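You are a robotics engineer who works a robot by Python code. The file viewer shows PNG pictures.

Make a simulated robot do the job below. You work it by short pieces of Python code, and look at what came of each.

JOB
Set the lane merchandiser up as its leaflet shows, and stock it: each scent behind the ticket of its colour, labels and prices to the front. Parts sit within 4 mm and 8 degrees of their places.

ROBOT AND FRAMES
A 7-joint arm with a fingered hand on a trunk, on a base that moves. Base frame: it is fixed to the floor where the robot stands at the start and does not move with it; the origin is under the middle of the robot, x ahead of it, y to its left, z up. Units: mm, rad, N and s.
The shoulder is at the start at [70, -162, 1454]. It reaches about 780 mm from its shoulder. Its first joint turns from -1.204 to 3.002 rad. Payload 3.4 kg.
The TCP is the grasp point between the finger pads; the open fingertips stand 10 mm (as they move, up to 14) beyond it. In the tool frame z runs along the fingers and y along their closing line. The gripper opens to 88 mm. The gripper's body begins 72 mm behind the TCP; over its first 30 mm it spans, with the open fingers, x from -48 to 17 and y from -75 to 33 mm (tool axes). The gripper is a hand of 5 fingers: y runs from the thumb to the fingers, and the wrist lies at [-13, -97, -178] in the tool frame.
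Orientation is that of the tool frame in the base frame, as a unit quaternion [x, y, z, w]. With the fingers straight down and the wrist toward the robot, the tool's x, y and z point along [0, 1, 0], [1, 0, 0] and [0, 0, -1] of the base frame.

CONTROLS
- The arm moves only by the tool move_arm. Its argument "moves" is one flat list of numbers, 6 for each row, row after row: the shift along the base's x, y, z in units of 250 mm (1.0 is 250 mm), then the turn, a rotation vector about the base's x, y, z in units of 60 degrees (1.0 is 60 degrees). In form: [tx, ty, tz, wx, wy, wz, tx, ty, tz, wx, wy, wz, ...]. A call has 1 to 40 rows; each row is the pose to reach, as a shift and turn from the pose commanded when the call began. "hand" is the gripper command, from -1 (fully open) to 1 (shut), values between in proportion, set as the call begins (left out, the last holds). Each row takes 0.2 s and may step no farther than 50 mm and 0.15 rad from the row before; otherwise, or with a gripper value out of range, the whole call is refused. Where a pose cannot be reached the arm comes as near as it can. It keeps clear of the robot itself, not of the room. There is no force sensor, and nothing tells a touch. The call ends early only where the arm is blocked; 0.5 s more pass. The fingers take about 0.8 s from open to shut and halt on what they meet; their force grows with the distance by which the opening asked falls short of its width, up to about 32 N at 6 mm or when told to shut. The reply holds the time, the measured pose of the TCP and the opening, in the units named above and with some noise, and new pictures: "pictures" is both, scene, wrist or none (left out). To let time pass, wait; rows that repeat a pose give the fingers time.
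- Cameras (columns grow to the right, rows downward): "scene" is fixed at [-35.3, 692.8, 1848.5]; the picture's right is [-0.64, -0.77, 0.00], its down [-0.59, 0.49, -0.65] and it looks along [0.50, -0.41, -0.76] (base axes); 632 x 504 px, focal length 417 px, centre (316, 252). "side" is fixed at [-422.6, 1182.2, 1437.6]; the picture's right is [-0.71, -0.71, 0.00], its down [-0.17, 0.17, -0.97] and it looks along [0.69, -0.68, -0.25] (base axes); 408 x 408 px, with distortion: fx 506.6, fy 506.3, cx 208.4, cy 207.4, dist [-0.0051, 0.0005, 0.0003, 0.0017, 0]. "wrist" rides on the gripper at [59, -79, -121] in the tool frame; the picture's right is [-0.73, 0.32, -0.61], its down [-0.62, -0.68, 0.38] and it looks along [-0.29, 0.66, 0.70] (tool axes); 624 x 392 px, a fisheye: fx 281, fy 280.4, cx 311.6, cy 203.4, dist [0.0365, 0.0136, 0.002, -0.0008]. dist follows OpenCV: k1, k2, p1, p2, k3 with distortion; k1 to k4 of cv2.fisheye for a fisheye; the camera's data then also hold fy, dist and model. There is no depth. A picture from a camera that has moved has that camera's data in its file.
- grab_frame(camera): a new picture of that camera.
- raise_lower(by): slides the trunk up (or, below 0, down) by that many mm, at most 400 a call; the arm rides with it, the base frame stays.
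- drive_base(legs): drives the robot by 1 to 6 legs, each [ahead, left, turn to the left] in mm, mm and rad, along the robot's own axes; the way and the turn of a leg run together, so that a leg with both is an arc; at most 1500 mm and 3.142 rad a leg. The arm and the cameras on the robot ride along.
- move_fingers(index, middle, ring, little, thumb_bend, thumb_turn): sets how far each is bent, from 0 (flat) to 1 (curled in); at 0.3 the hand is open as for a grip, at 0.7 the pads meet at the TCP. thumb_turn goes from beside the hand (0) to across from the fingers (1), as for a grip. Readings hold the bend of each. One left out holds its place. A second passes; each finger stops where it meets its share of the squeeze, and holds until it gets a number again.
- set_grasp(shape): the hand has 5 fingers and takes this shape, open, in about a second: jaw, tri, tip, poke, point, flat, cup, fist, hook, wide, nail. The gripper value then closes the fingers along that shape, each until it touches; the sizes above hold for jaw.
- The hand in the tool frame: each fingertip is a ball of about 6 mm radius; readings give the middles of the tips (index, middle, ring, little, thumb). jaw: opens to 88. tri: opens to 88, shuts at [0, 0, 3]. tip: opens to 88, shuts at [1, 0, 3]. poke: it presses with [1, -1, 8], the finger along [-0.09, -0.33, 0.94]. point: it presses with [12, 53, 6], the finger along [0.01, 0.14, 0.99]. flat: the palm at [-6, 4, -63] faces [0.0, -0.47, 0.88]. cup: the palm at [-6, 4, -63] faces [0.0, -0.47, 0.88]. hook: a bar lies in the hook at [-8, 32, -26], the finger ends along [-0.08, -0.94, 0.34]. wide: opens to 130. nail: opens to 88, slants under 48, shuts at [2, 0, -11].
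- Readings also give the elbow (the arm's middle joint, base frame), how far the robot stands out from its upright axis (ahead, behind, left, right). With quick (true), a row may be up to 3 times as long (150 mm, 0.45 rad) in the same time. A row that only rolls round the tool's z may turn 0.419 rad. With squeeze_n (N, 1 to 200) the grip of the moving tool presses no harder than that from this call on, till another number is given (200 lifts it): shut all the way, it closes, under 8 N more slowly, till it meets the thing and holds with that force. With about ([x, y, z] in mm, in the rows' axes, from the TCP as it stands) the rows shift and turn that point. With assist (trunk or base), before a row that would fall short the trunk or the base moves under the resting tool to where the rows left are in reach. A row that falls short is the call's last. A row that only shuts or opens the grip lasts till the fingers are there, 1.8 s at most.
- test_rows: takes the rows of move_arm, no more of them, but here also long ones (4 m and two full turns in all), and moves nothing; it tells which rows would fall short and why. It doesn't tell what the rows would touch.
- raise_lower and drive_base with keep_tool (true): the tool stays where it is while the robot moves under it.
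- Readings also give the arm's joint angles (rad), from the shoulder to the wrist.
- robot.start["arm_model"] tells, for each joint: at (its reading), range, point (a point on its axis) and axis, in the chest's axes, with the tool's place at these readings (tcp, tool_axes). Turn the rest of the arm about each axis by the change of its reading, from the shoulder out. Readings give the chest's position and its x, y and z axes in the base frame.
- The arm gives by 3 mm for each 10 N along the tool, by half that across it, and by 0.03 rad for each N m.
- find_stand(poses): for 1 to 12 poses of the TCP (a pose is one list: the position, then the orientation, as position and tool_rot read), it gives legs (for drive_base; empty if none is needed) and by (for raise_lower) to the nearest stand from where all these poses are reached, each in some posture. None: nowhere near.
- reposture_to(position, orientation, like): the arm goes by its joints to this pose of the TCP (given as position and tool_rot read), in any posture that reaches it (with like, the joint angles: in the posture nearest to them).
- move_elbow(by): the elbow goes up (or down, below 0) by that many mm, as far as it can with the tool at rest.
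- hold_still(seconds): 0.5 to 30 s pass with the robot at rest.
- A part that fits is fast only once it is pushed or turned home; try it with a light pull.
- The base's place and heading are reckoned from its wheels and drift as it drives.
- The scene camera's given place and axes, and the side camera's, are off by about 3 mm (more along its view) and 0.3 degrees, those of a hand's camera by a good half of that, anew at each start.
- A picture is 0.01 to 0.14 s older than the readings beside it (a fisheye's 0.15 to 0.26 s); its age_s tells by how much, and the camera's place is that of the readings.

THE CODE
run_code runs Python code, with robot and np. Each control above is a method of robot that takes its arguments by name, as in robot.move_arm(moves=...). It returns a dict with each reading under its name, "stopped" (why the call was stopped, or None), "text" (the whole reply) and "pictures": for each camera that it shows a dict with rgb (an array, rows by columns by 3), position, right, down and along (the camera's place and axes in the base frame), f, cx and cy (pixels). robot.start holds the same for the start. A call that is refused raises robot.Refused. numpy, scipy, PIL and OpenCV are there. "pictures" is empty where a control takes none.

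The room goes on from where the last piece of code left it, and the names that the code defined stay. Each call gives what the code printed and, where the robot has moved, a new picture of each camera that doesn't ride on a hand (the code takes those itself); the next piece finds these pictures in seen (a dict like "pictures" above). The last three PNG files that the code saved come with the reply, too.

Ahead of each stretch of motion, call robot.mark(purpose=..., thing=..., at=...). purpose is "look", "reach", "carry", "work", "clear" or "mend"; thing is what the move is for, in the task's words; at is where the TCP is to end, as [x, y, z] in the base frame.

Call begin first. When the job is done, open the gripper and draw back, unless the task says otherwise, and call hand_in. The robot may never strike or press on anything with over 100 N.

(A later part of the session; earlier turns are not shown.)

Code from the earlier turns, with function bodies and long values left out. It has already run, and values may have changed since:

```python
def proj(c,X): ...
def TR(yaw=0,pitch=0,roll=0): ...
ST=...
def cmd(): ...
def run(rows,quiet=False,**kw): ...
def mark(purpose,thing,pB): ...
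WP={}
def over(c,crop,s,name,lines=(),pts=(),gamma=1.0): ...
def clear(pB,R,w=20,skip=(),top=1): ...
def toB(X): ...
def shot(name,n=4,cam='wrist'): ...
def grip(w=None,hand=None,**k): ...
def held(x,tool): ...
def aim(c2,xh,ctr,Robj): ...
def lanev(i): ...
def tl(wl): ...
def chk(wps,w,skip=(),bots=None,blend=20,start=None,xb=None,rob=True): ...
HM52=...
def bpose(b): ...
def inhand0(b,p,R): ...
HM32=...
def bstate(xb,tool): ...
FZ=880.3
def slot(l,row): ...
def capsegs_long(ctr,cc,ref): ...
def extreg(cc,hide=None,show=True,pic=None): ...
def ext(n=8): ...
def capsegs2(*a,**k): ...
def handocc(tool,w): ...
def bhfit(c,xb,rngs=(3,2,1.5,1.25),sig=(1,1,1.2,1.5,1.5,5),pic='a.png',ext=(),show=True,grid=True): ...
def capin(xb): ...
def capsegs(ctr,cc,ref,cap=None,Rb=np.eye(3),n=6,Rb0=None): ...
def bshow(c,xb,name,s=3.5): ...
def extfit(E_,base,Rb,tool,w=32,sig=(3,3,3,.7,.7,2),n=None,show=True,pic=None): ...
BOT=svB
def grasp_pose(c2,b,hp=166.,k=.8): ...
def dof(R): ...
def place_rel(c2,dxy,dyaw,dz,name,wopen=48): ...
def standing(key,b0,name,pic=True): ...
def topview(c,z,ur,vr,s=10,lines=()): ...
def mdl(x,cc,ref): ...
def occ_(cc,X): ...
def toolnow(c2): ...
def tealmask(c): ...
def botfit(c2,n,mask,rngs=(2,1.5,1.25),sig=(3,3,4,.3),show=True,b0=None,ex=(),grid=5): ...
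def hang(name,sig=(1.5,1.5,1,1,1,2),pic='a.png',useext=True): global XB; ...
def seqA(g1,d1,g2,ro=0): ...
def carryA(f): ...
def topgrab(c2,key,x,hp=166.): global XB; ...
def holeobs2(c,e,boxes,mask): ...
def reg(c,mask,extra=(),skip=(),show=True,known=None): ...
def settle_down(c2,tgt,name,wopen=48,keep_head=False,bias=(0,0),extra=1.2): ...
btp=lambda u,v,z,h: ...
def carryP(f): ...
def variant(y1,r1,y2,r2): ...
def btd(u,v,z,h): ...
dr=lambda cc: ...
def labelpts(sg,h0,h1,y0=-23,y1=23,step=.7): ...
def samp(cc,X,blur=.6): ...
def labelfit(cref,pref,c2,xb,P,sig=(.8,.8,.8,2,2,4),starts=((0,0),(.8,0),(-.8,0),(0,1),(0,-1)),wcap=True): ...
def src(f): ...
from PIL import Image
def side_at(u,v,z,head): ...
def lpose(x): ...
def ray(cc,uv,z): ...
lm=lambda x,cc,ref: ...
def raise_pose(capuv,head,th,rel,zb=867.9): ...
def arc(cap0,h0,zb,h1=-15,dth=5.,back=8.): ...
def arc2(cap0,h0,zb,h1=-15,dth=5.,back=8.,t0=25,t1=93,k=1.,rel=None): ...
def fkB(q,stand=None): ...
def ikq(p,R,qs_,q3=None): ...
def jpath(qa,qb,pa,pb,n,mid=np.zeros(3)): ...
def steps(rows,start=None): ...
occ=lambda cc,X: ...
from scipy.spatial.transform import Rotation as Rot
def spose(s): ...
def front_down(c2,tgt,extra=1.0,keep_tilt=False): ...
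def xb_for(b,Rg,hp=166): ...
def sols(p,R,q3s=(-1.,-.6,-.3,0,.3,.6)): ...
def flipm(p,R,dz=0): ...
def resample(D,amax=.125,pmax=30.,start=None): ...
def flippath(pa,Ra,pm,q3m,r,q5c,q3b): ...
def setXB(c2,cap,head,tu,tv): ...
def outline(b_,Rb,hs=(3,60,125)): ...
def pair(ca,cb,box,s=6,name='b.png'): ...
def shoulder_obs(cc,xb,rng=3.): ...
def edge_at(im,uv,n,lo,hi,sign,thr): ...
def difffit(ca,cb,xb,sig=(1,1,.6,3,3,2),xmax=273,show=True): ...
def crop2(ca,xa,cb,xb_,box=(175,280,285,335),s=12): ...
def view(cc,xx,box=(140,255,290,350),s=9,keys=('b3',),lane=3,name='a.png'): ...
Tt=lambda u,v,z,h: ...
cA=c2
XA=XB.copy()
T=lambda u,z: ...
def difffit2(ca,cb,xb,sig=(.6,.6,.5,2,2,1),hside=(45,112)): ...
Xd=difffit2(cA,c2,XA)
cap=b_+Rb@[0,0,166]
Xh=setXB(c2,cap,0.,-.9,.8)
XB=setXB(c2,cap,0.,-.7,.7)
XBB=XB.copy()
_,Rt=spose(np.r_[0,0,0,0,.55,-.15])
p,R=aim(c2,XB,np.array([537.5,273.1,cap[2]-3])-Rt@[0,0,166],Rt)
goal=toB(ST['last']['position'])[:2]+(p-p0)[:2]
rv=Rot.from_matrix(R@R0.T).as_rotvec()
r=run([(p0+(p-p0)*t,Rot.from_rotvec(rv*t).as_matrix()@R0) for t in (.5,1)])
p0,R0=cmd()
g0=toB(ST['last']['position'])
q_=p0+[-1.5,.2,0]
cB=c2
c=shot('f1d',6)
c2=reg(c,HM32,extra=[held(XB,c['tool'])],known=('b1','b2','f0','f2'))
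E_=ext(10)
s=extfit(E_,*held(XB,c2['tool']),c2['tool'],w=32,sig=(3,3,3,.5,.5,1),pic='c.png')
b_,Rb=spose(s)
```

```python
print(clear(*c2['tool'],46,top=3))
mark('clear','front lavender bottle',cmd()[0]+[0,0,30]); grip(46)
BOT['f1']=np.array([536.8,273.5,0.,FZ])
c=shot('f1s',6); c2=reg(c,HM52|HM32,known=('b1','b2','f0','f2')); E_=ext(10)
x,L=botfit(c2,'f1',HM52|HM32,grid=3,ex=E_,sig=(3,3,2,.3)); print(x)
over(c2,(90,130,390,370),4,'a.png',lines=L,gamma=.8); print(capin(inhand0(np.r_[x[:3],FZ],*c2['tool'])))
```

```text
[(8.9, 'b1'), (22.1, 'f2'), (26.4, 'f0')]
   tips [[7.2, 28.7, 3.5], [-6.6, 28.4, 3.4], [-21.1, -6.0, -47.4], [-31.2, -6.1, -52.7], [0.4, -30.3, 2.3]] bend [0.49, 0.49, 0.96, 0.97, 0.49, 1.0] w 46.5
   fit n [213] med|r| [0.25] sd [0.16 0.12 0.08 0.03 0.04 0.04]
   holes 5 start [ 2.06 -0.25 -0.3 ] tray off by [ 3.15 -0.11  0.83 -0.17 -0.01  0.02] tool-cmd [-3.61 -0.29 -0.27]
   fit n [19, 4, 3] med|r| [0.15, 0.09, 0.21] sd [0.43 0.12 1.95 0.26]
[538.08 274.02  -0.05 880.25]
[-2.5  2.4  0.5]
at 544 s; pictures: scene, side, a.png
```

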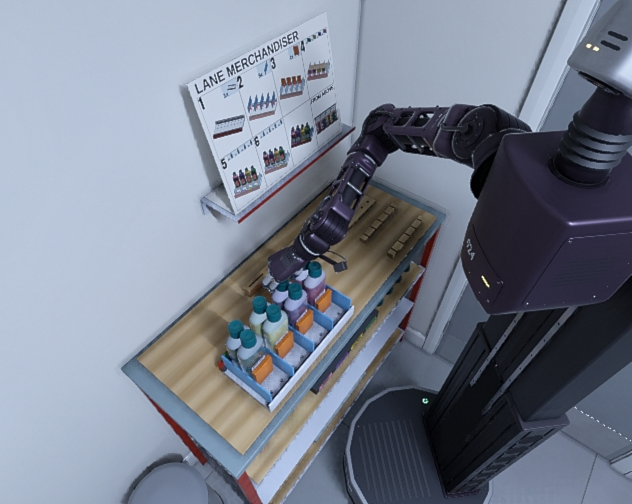

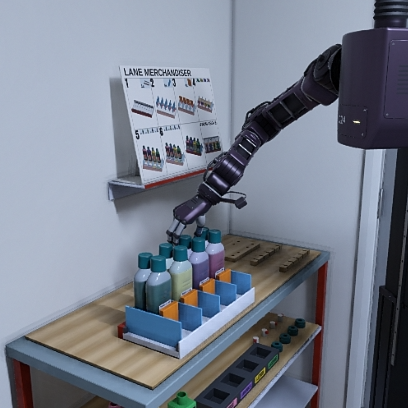

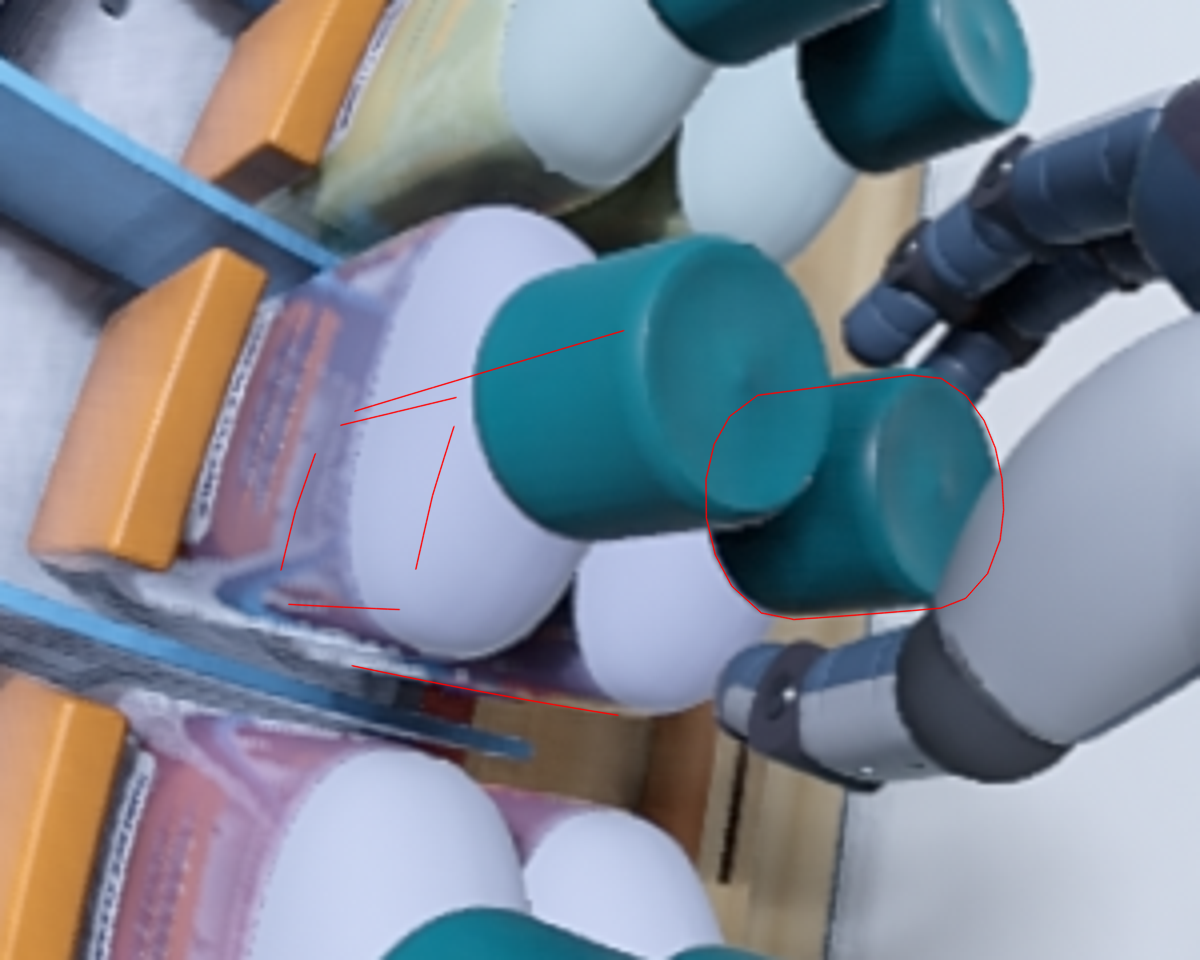

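```python
BOT['f1']=np.array([538.,274.3,0.,FZ])
T0=c2['tool']; camT=dict(pos=T0[1].T@(c2['position']-T0[0]),**{k:T0[1].T@c2[k] for k in ('right','down','along')})
def camat(p,R):
    d=dict(c2); d['position']=p+R@camT['pos']
    for k in ('right','down','along'): d[k]=R@camT[k]
    return d
pts=np.array([np.r_[BOT[k][:2],1060] for k in BOT]+[[573,lanev(i),926] for i in range(4)]+[[473,lanev(i),955] for i in range(4)])
print(HM52.dtype,HM52[50,300],HM52[300,500])
p0,R0=cmd()
for P_,g in [((540,250,1150),(72,0,-15)),((560,270,1170),(72,0,-15)),((560,290,1190),(72,-10,-15)),((540,270,1180),(75,-15,-15)),((520,240,1180),(72,0,-19)),((570,300,1200),(80,-15,-19))]:
    R=TR(*g); P_=np.array(P_,float); uv=proj(camat(P_,R),pts).round().astype(int); ins=(uv[:,0]>20)&(uv[:,0]<600)&(uv[:,1]>12)&(uv[:,1]<380)
    free=np.array([i_ and HM52[v,u]==HM52[50,300] for i_,(u,v) in zip(ins,uv)])
    print(P_,g,free.astype(int),clear(P_,R,88),tl([(p0+[0,0,42],R0),(P_,R)])[:60])
```

```text
uint8 0 1
[ 540.  250. 1150.] (72, 0, -15) [1 1 1 1 1 1 1 1 1 1 1 1 1 1 1 1] (79.2, 'f1') every row is in reach
[ 560.  270. 1170.] (72, 0, -15) [1 1 1 1 1 1 1 1 1 1 1 1 1 1 1 1] (68.4, 'shelf') every row is in reach
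[ 560.  290. 1190.] (72, -10, -15) [1 1 1 1 1 1 1 1 1 1 1 1 1 1 1 1] (81.0, 'shelf') every row is in reach
[ 540.  270. 1180.] (75, -15, -15) [1 1 1 1 1 1 1 1 1 1 1 1 1 1 1 1] (87.5, 'shelf') every row is in reach
[ 520.  240. 1180.] (72, 0, -19) [1 1 1 1 1 1 1 1 1 1 1 1 1 1 1 1] (108.1, 'f1') every row is in reach
[ 570.  300. 1200.] (80, -15, -19) [1 1 1 1 1 1 1 1 1 1 1 1 1 1 1 1] (90.4, 'shelf') every row is in reach
at 544 s; pictures: scene, side
```

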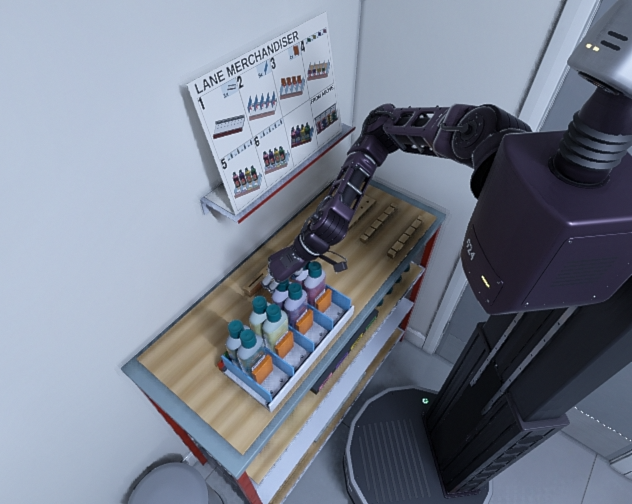

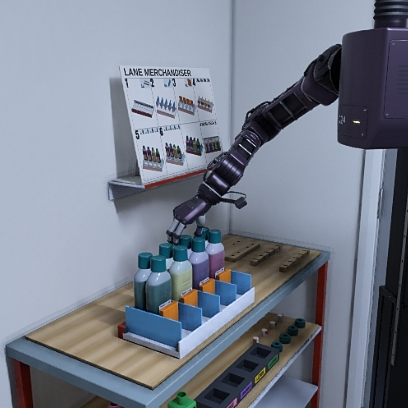

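```python
Pf=np.array([530,258,1190.]); Rf=TR(73,-10,-12)
rows=chk([(p0+[1,.5,44],R0,22),(Pf,Rf)],46,blend=12); print([clear(p,R,88) for p,R in rows])
k=next(i for i,r_ in enumerate(rows) if r_[0][2]>p0[2]+40)+1
mark('clear','front lavender bottle',Pf)
run(rows[:k],quiet=True); run(rows[k:]+[rows[-1]],hand=-1)
c=shot('final',10); E_=ext(14)
Image.fromarray(c['rgb'].astype(np.uint8)).crop((40,40,340,340)).resize((1200,1200),Image.LANCZOS).save('a.png')
Image.fromarray(E_[0]['rgb'].astype(np.uint8)).crop((205,245,370,420)).resize((1155,1225),Image.LANCZOS).save('b.png')
Image.fromarray(E_[1]['rgb'].astype(np.uint8)).crop((105,215,270,370)).resize((1155,1085),Image.LANCZOS).save('c.png')
```

```text
rows 6 hand (5.0, 'f1') at row 0, ik 0.17 at row 5 forearm axis (174, 'b0') | every row is in reach
[(9.8, 'f2'), (18.4, 'f2'), (36.4, 'f2'), (69.7, 'f2'), (91.0, 'shelf'), (98.4, 'shelf')]
t 546.6 p [ 529.   257.9 1192.2] err [-1.  -0.1  2.2] rot err [ 0.29 -0.11  0.07] grip 87.3 stopped None
   q [ 0.89  1.25 -1.1   2.31  0.9  -1.24  0.49] elbow [ 511.  -59. 1389.] chest [  78.  140. 1455.]
at 547 s; pictures: scene, side, a.png, b.png, c.png
```

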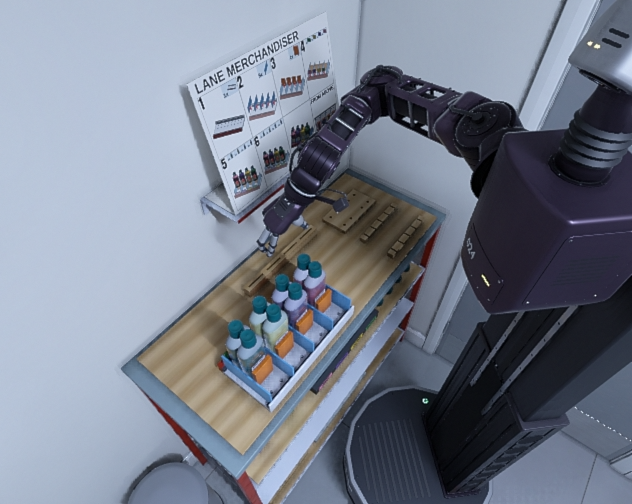

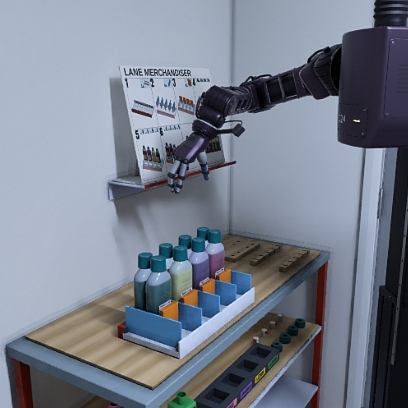

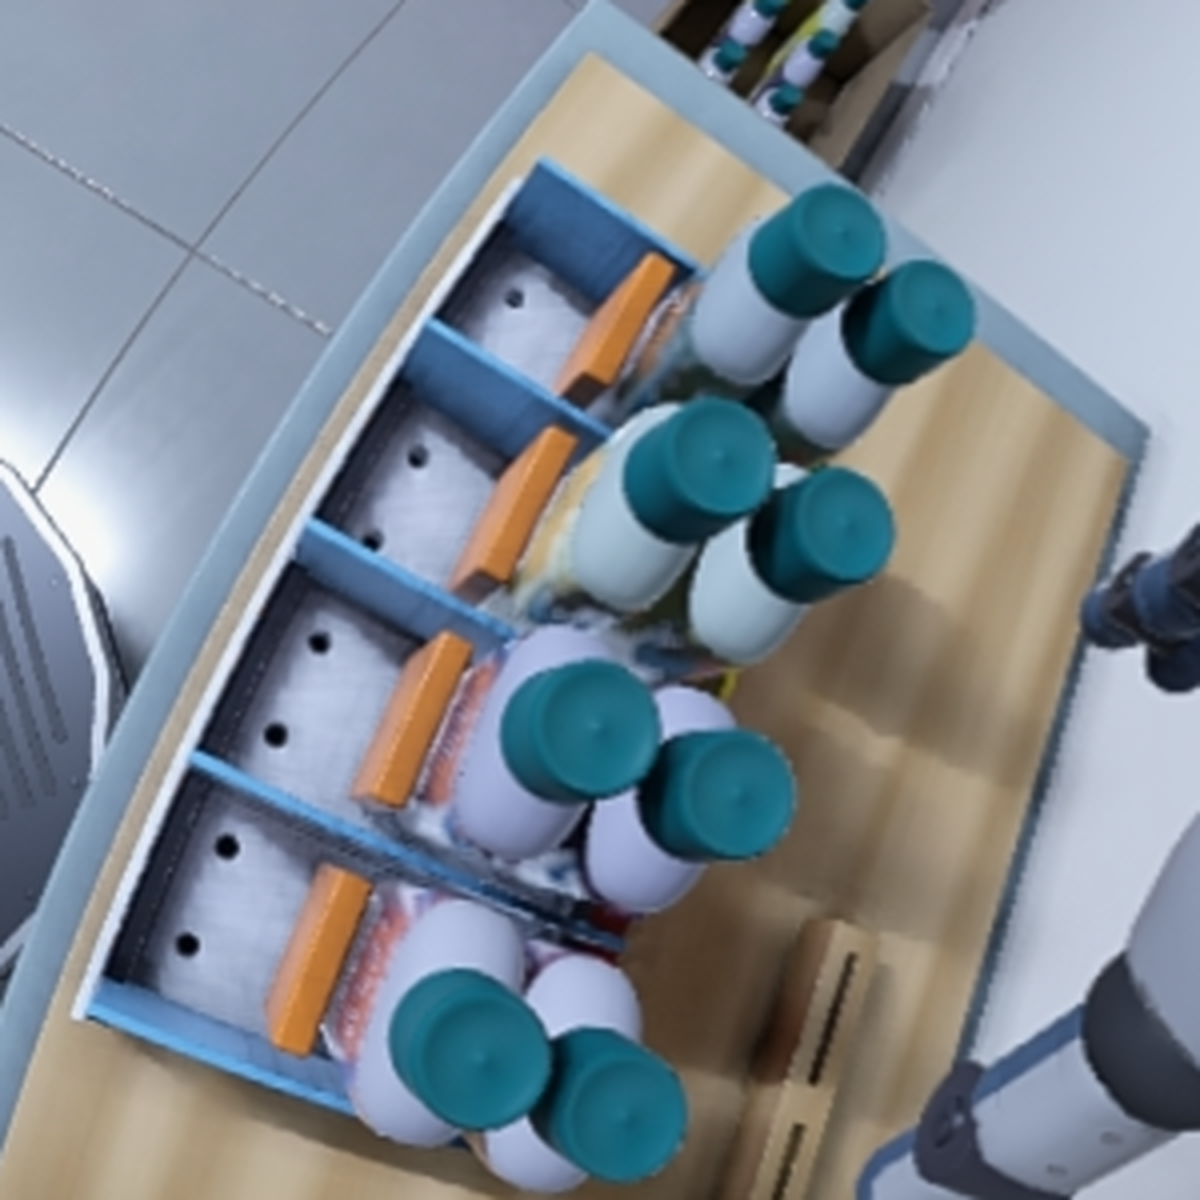

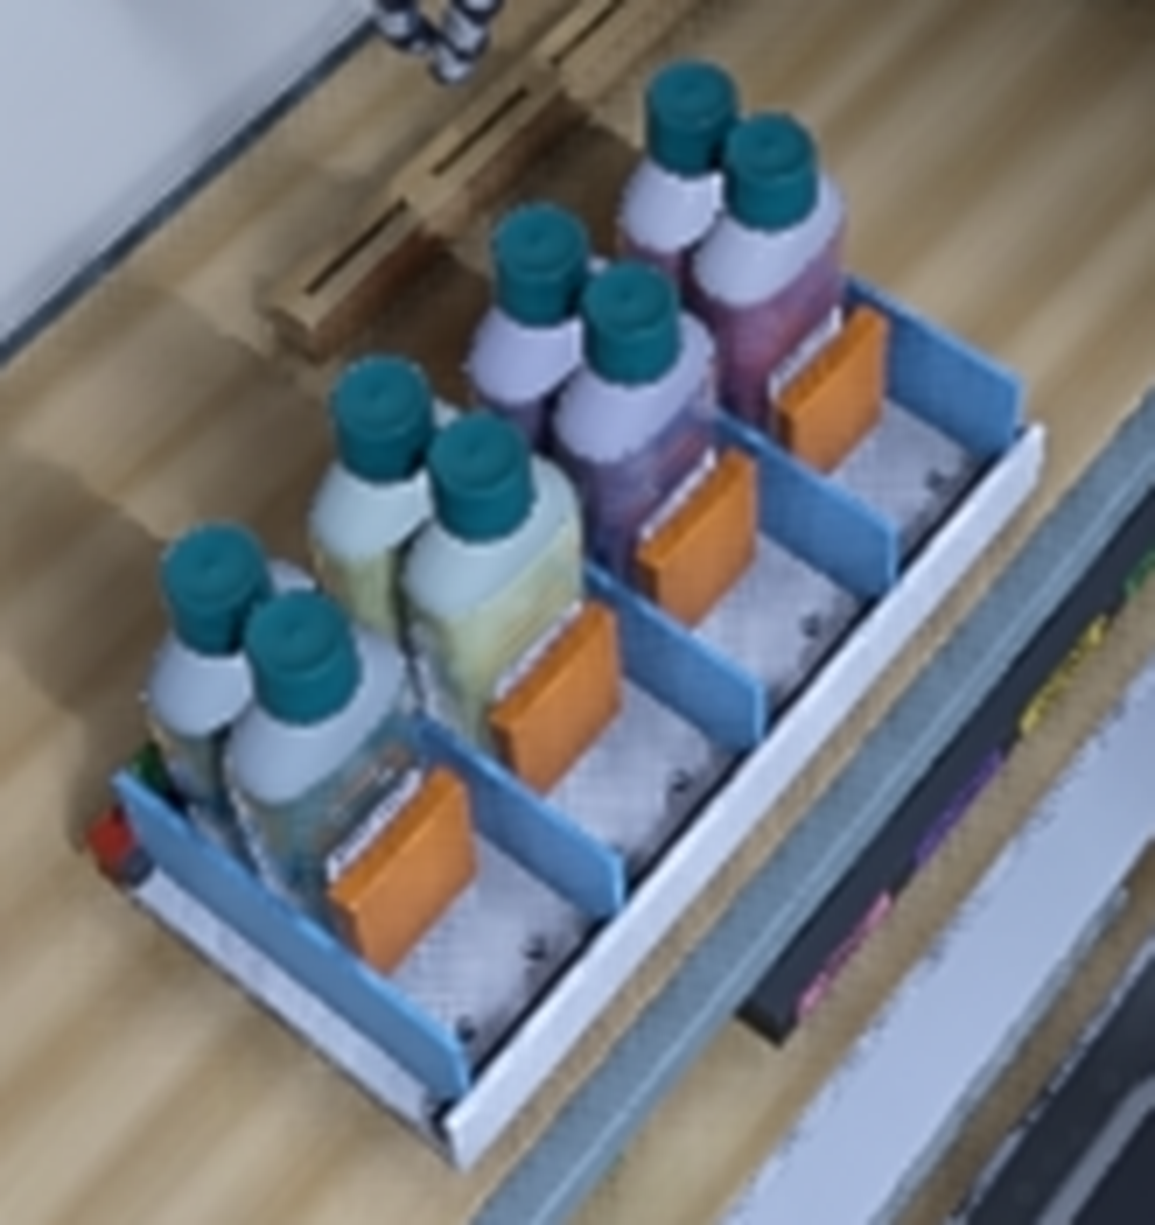

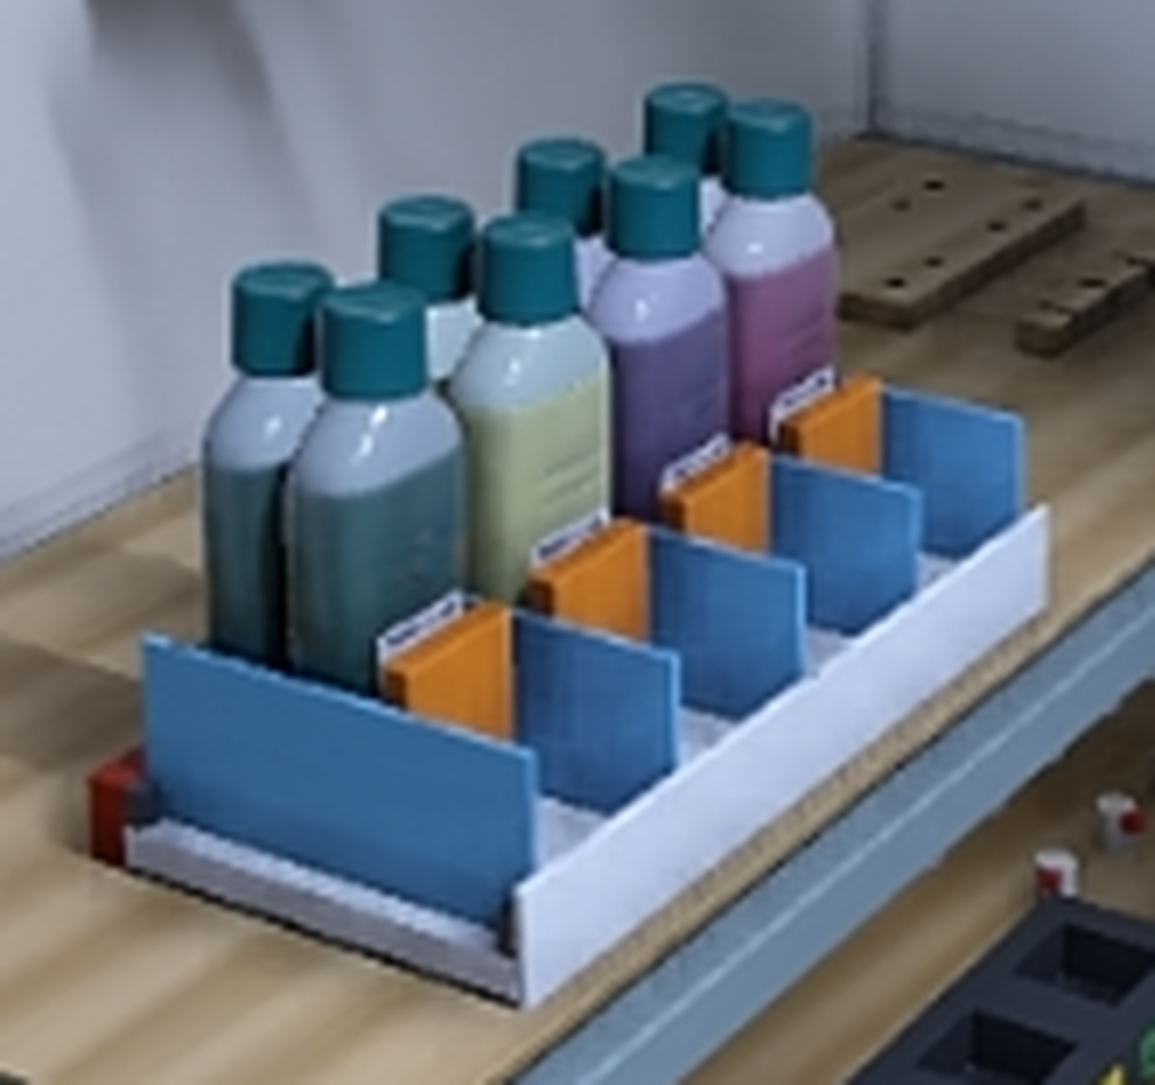

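```python
c2=reg(c,HM52|HM32)
for k in sorted(BOT):
    x,L=botfit(c2,k,HM52|HM32,show=False,grid=2,ex=E_,sig=(3,3,3,1.)); t=slot(int(k[1]),k[0]); print(k,x.round(1),'off',(x-t).round(1))
ims=[]
for nm,box in (('pB_h',(130,90,350,215)),('gA_h',(0,195,130,392)),('f1a',(80,170,190,310))):
    im=Image.fromarray(WP[nm]['rgb'].astype(np.uint8)).crop(box); s=620/im.height; ims.append(im.resize((int(im.width*s),620),Image.LANCZOS))
o=Image.new('RGB',(sum(i.width for i in ims),620)); x_=0
for i in ims: o.paste(i,(x_,0)); x_+=i.width
o.save('a.png')
```

```text
fit n [112] med|r| [0.21] sd [1.16 0.64 0.36 0.09 0.15 0.07]
   holes 6 start [ 2.17 -0.08 -0.53] tray off by [ 2.7   0.69 -1.61 -0.08 -0.09 -0.09] tool-cmd [-2.48 -1.73  2.54]
b0 [500.6 194.8  -1.7 879.9] off [ 2.3  0.2 -1.7 -0.4]
b1 [498.1 273.8   1.7 880.2] off [-0.2  0.9  1.7 -0.1]
b2 [498.3 349.2  -1.1 880.7] off [ 0.  -1.9 -1.1  0.4]
b3 [499.3 430.9  -2.  880.4] off [ 1.   1.5 -2.   0.1]
f0 [536.7 192.5   1.6 880. ] off [-0.5 -2.2  1.6 -0.3]
f1 [536.8 274.1  -2.8 880.5] off [-0.4  1.2 -2.8  0.2]
f2 [537.1 352.1   1.2 880.7] off [-0.1  1.   1.2  0.4]
f3 [535.3 429.7   3.8 880.6] off [-1.9  0.4  3.8  0.3]
at 547 s; pictures: a.png
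```

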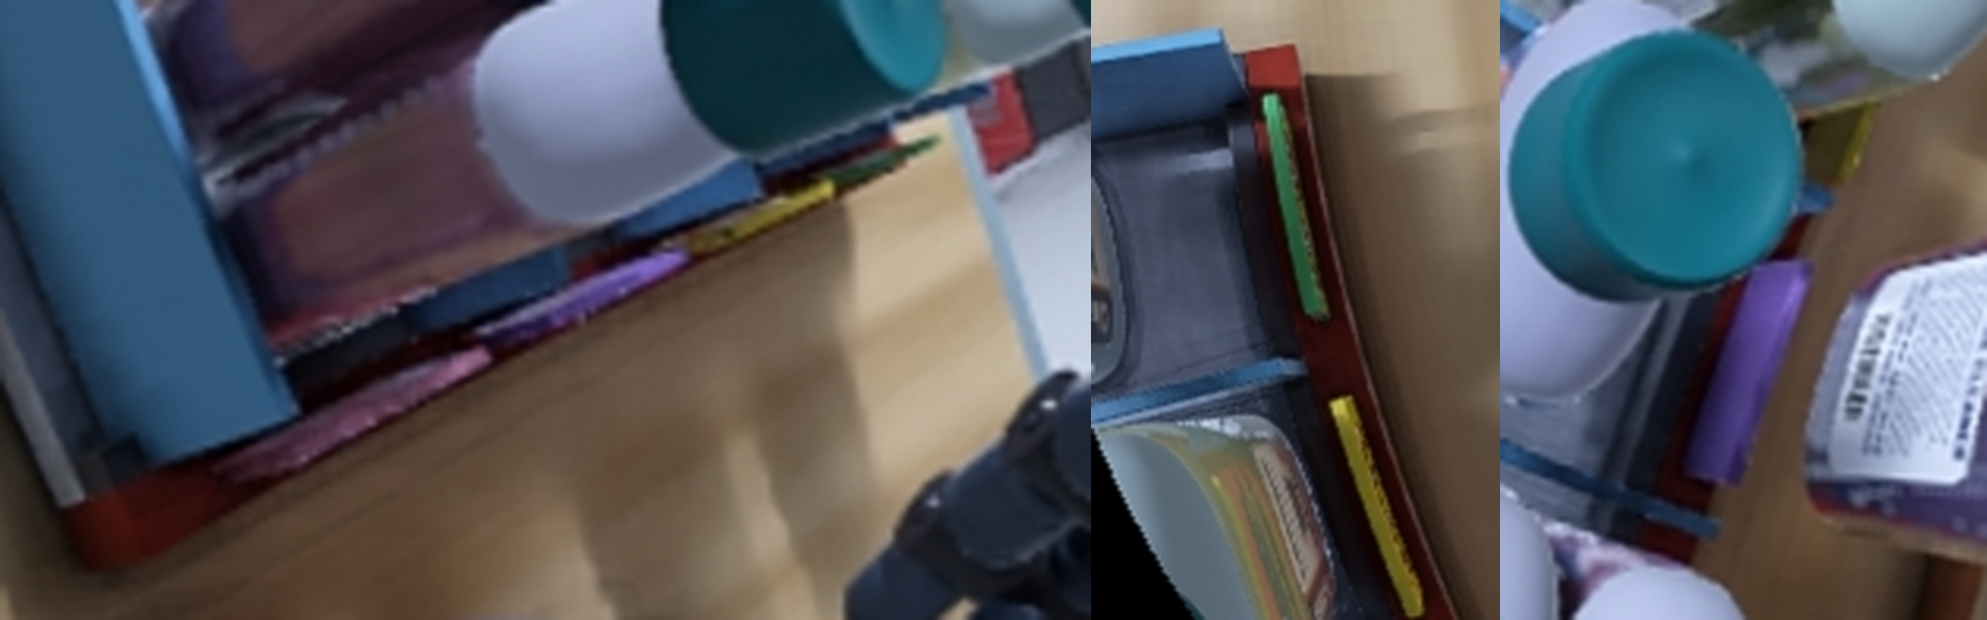

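Request:
hand_in()

```text
Handed in.
```

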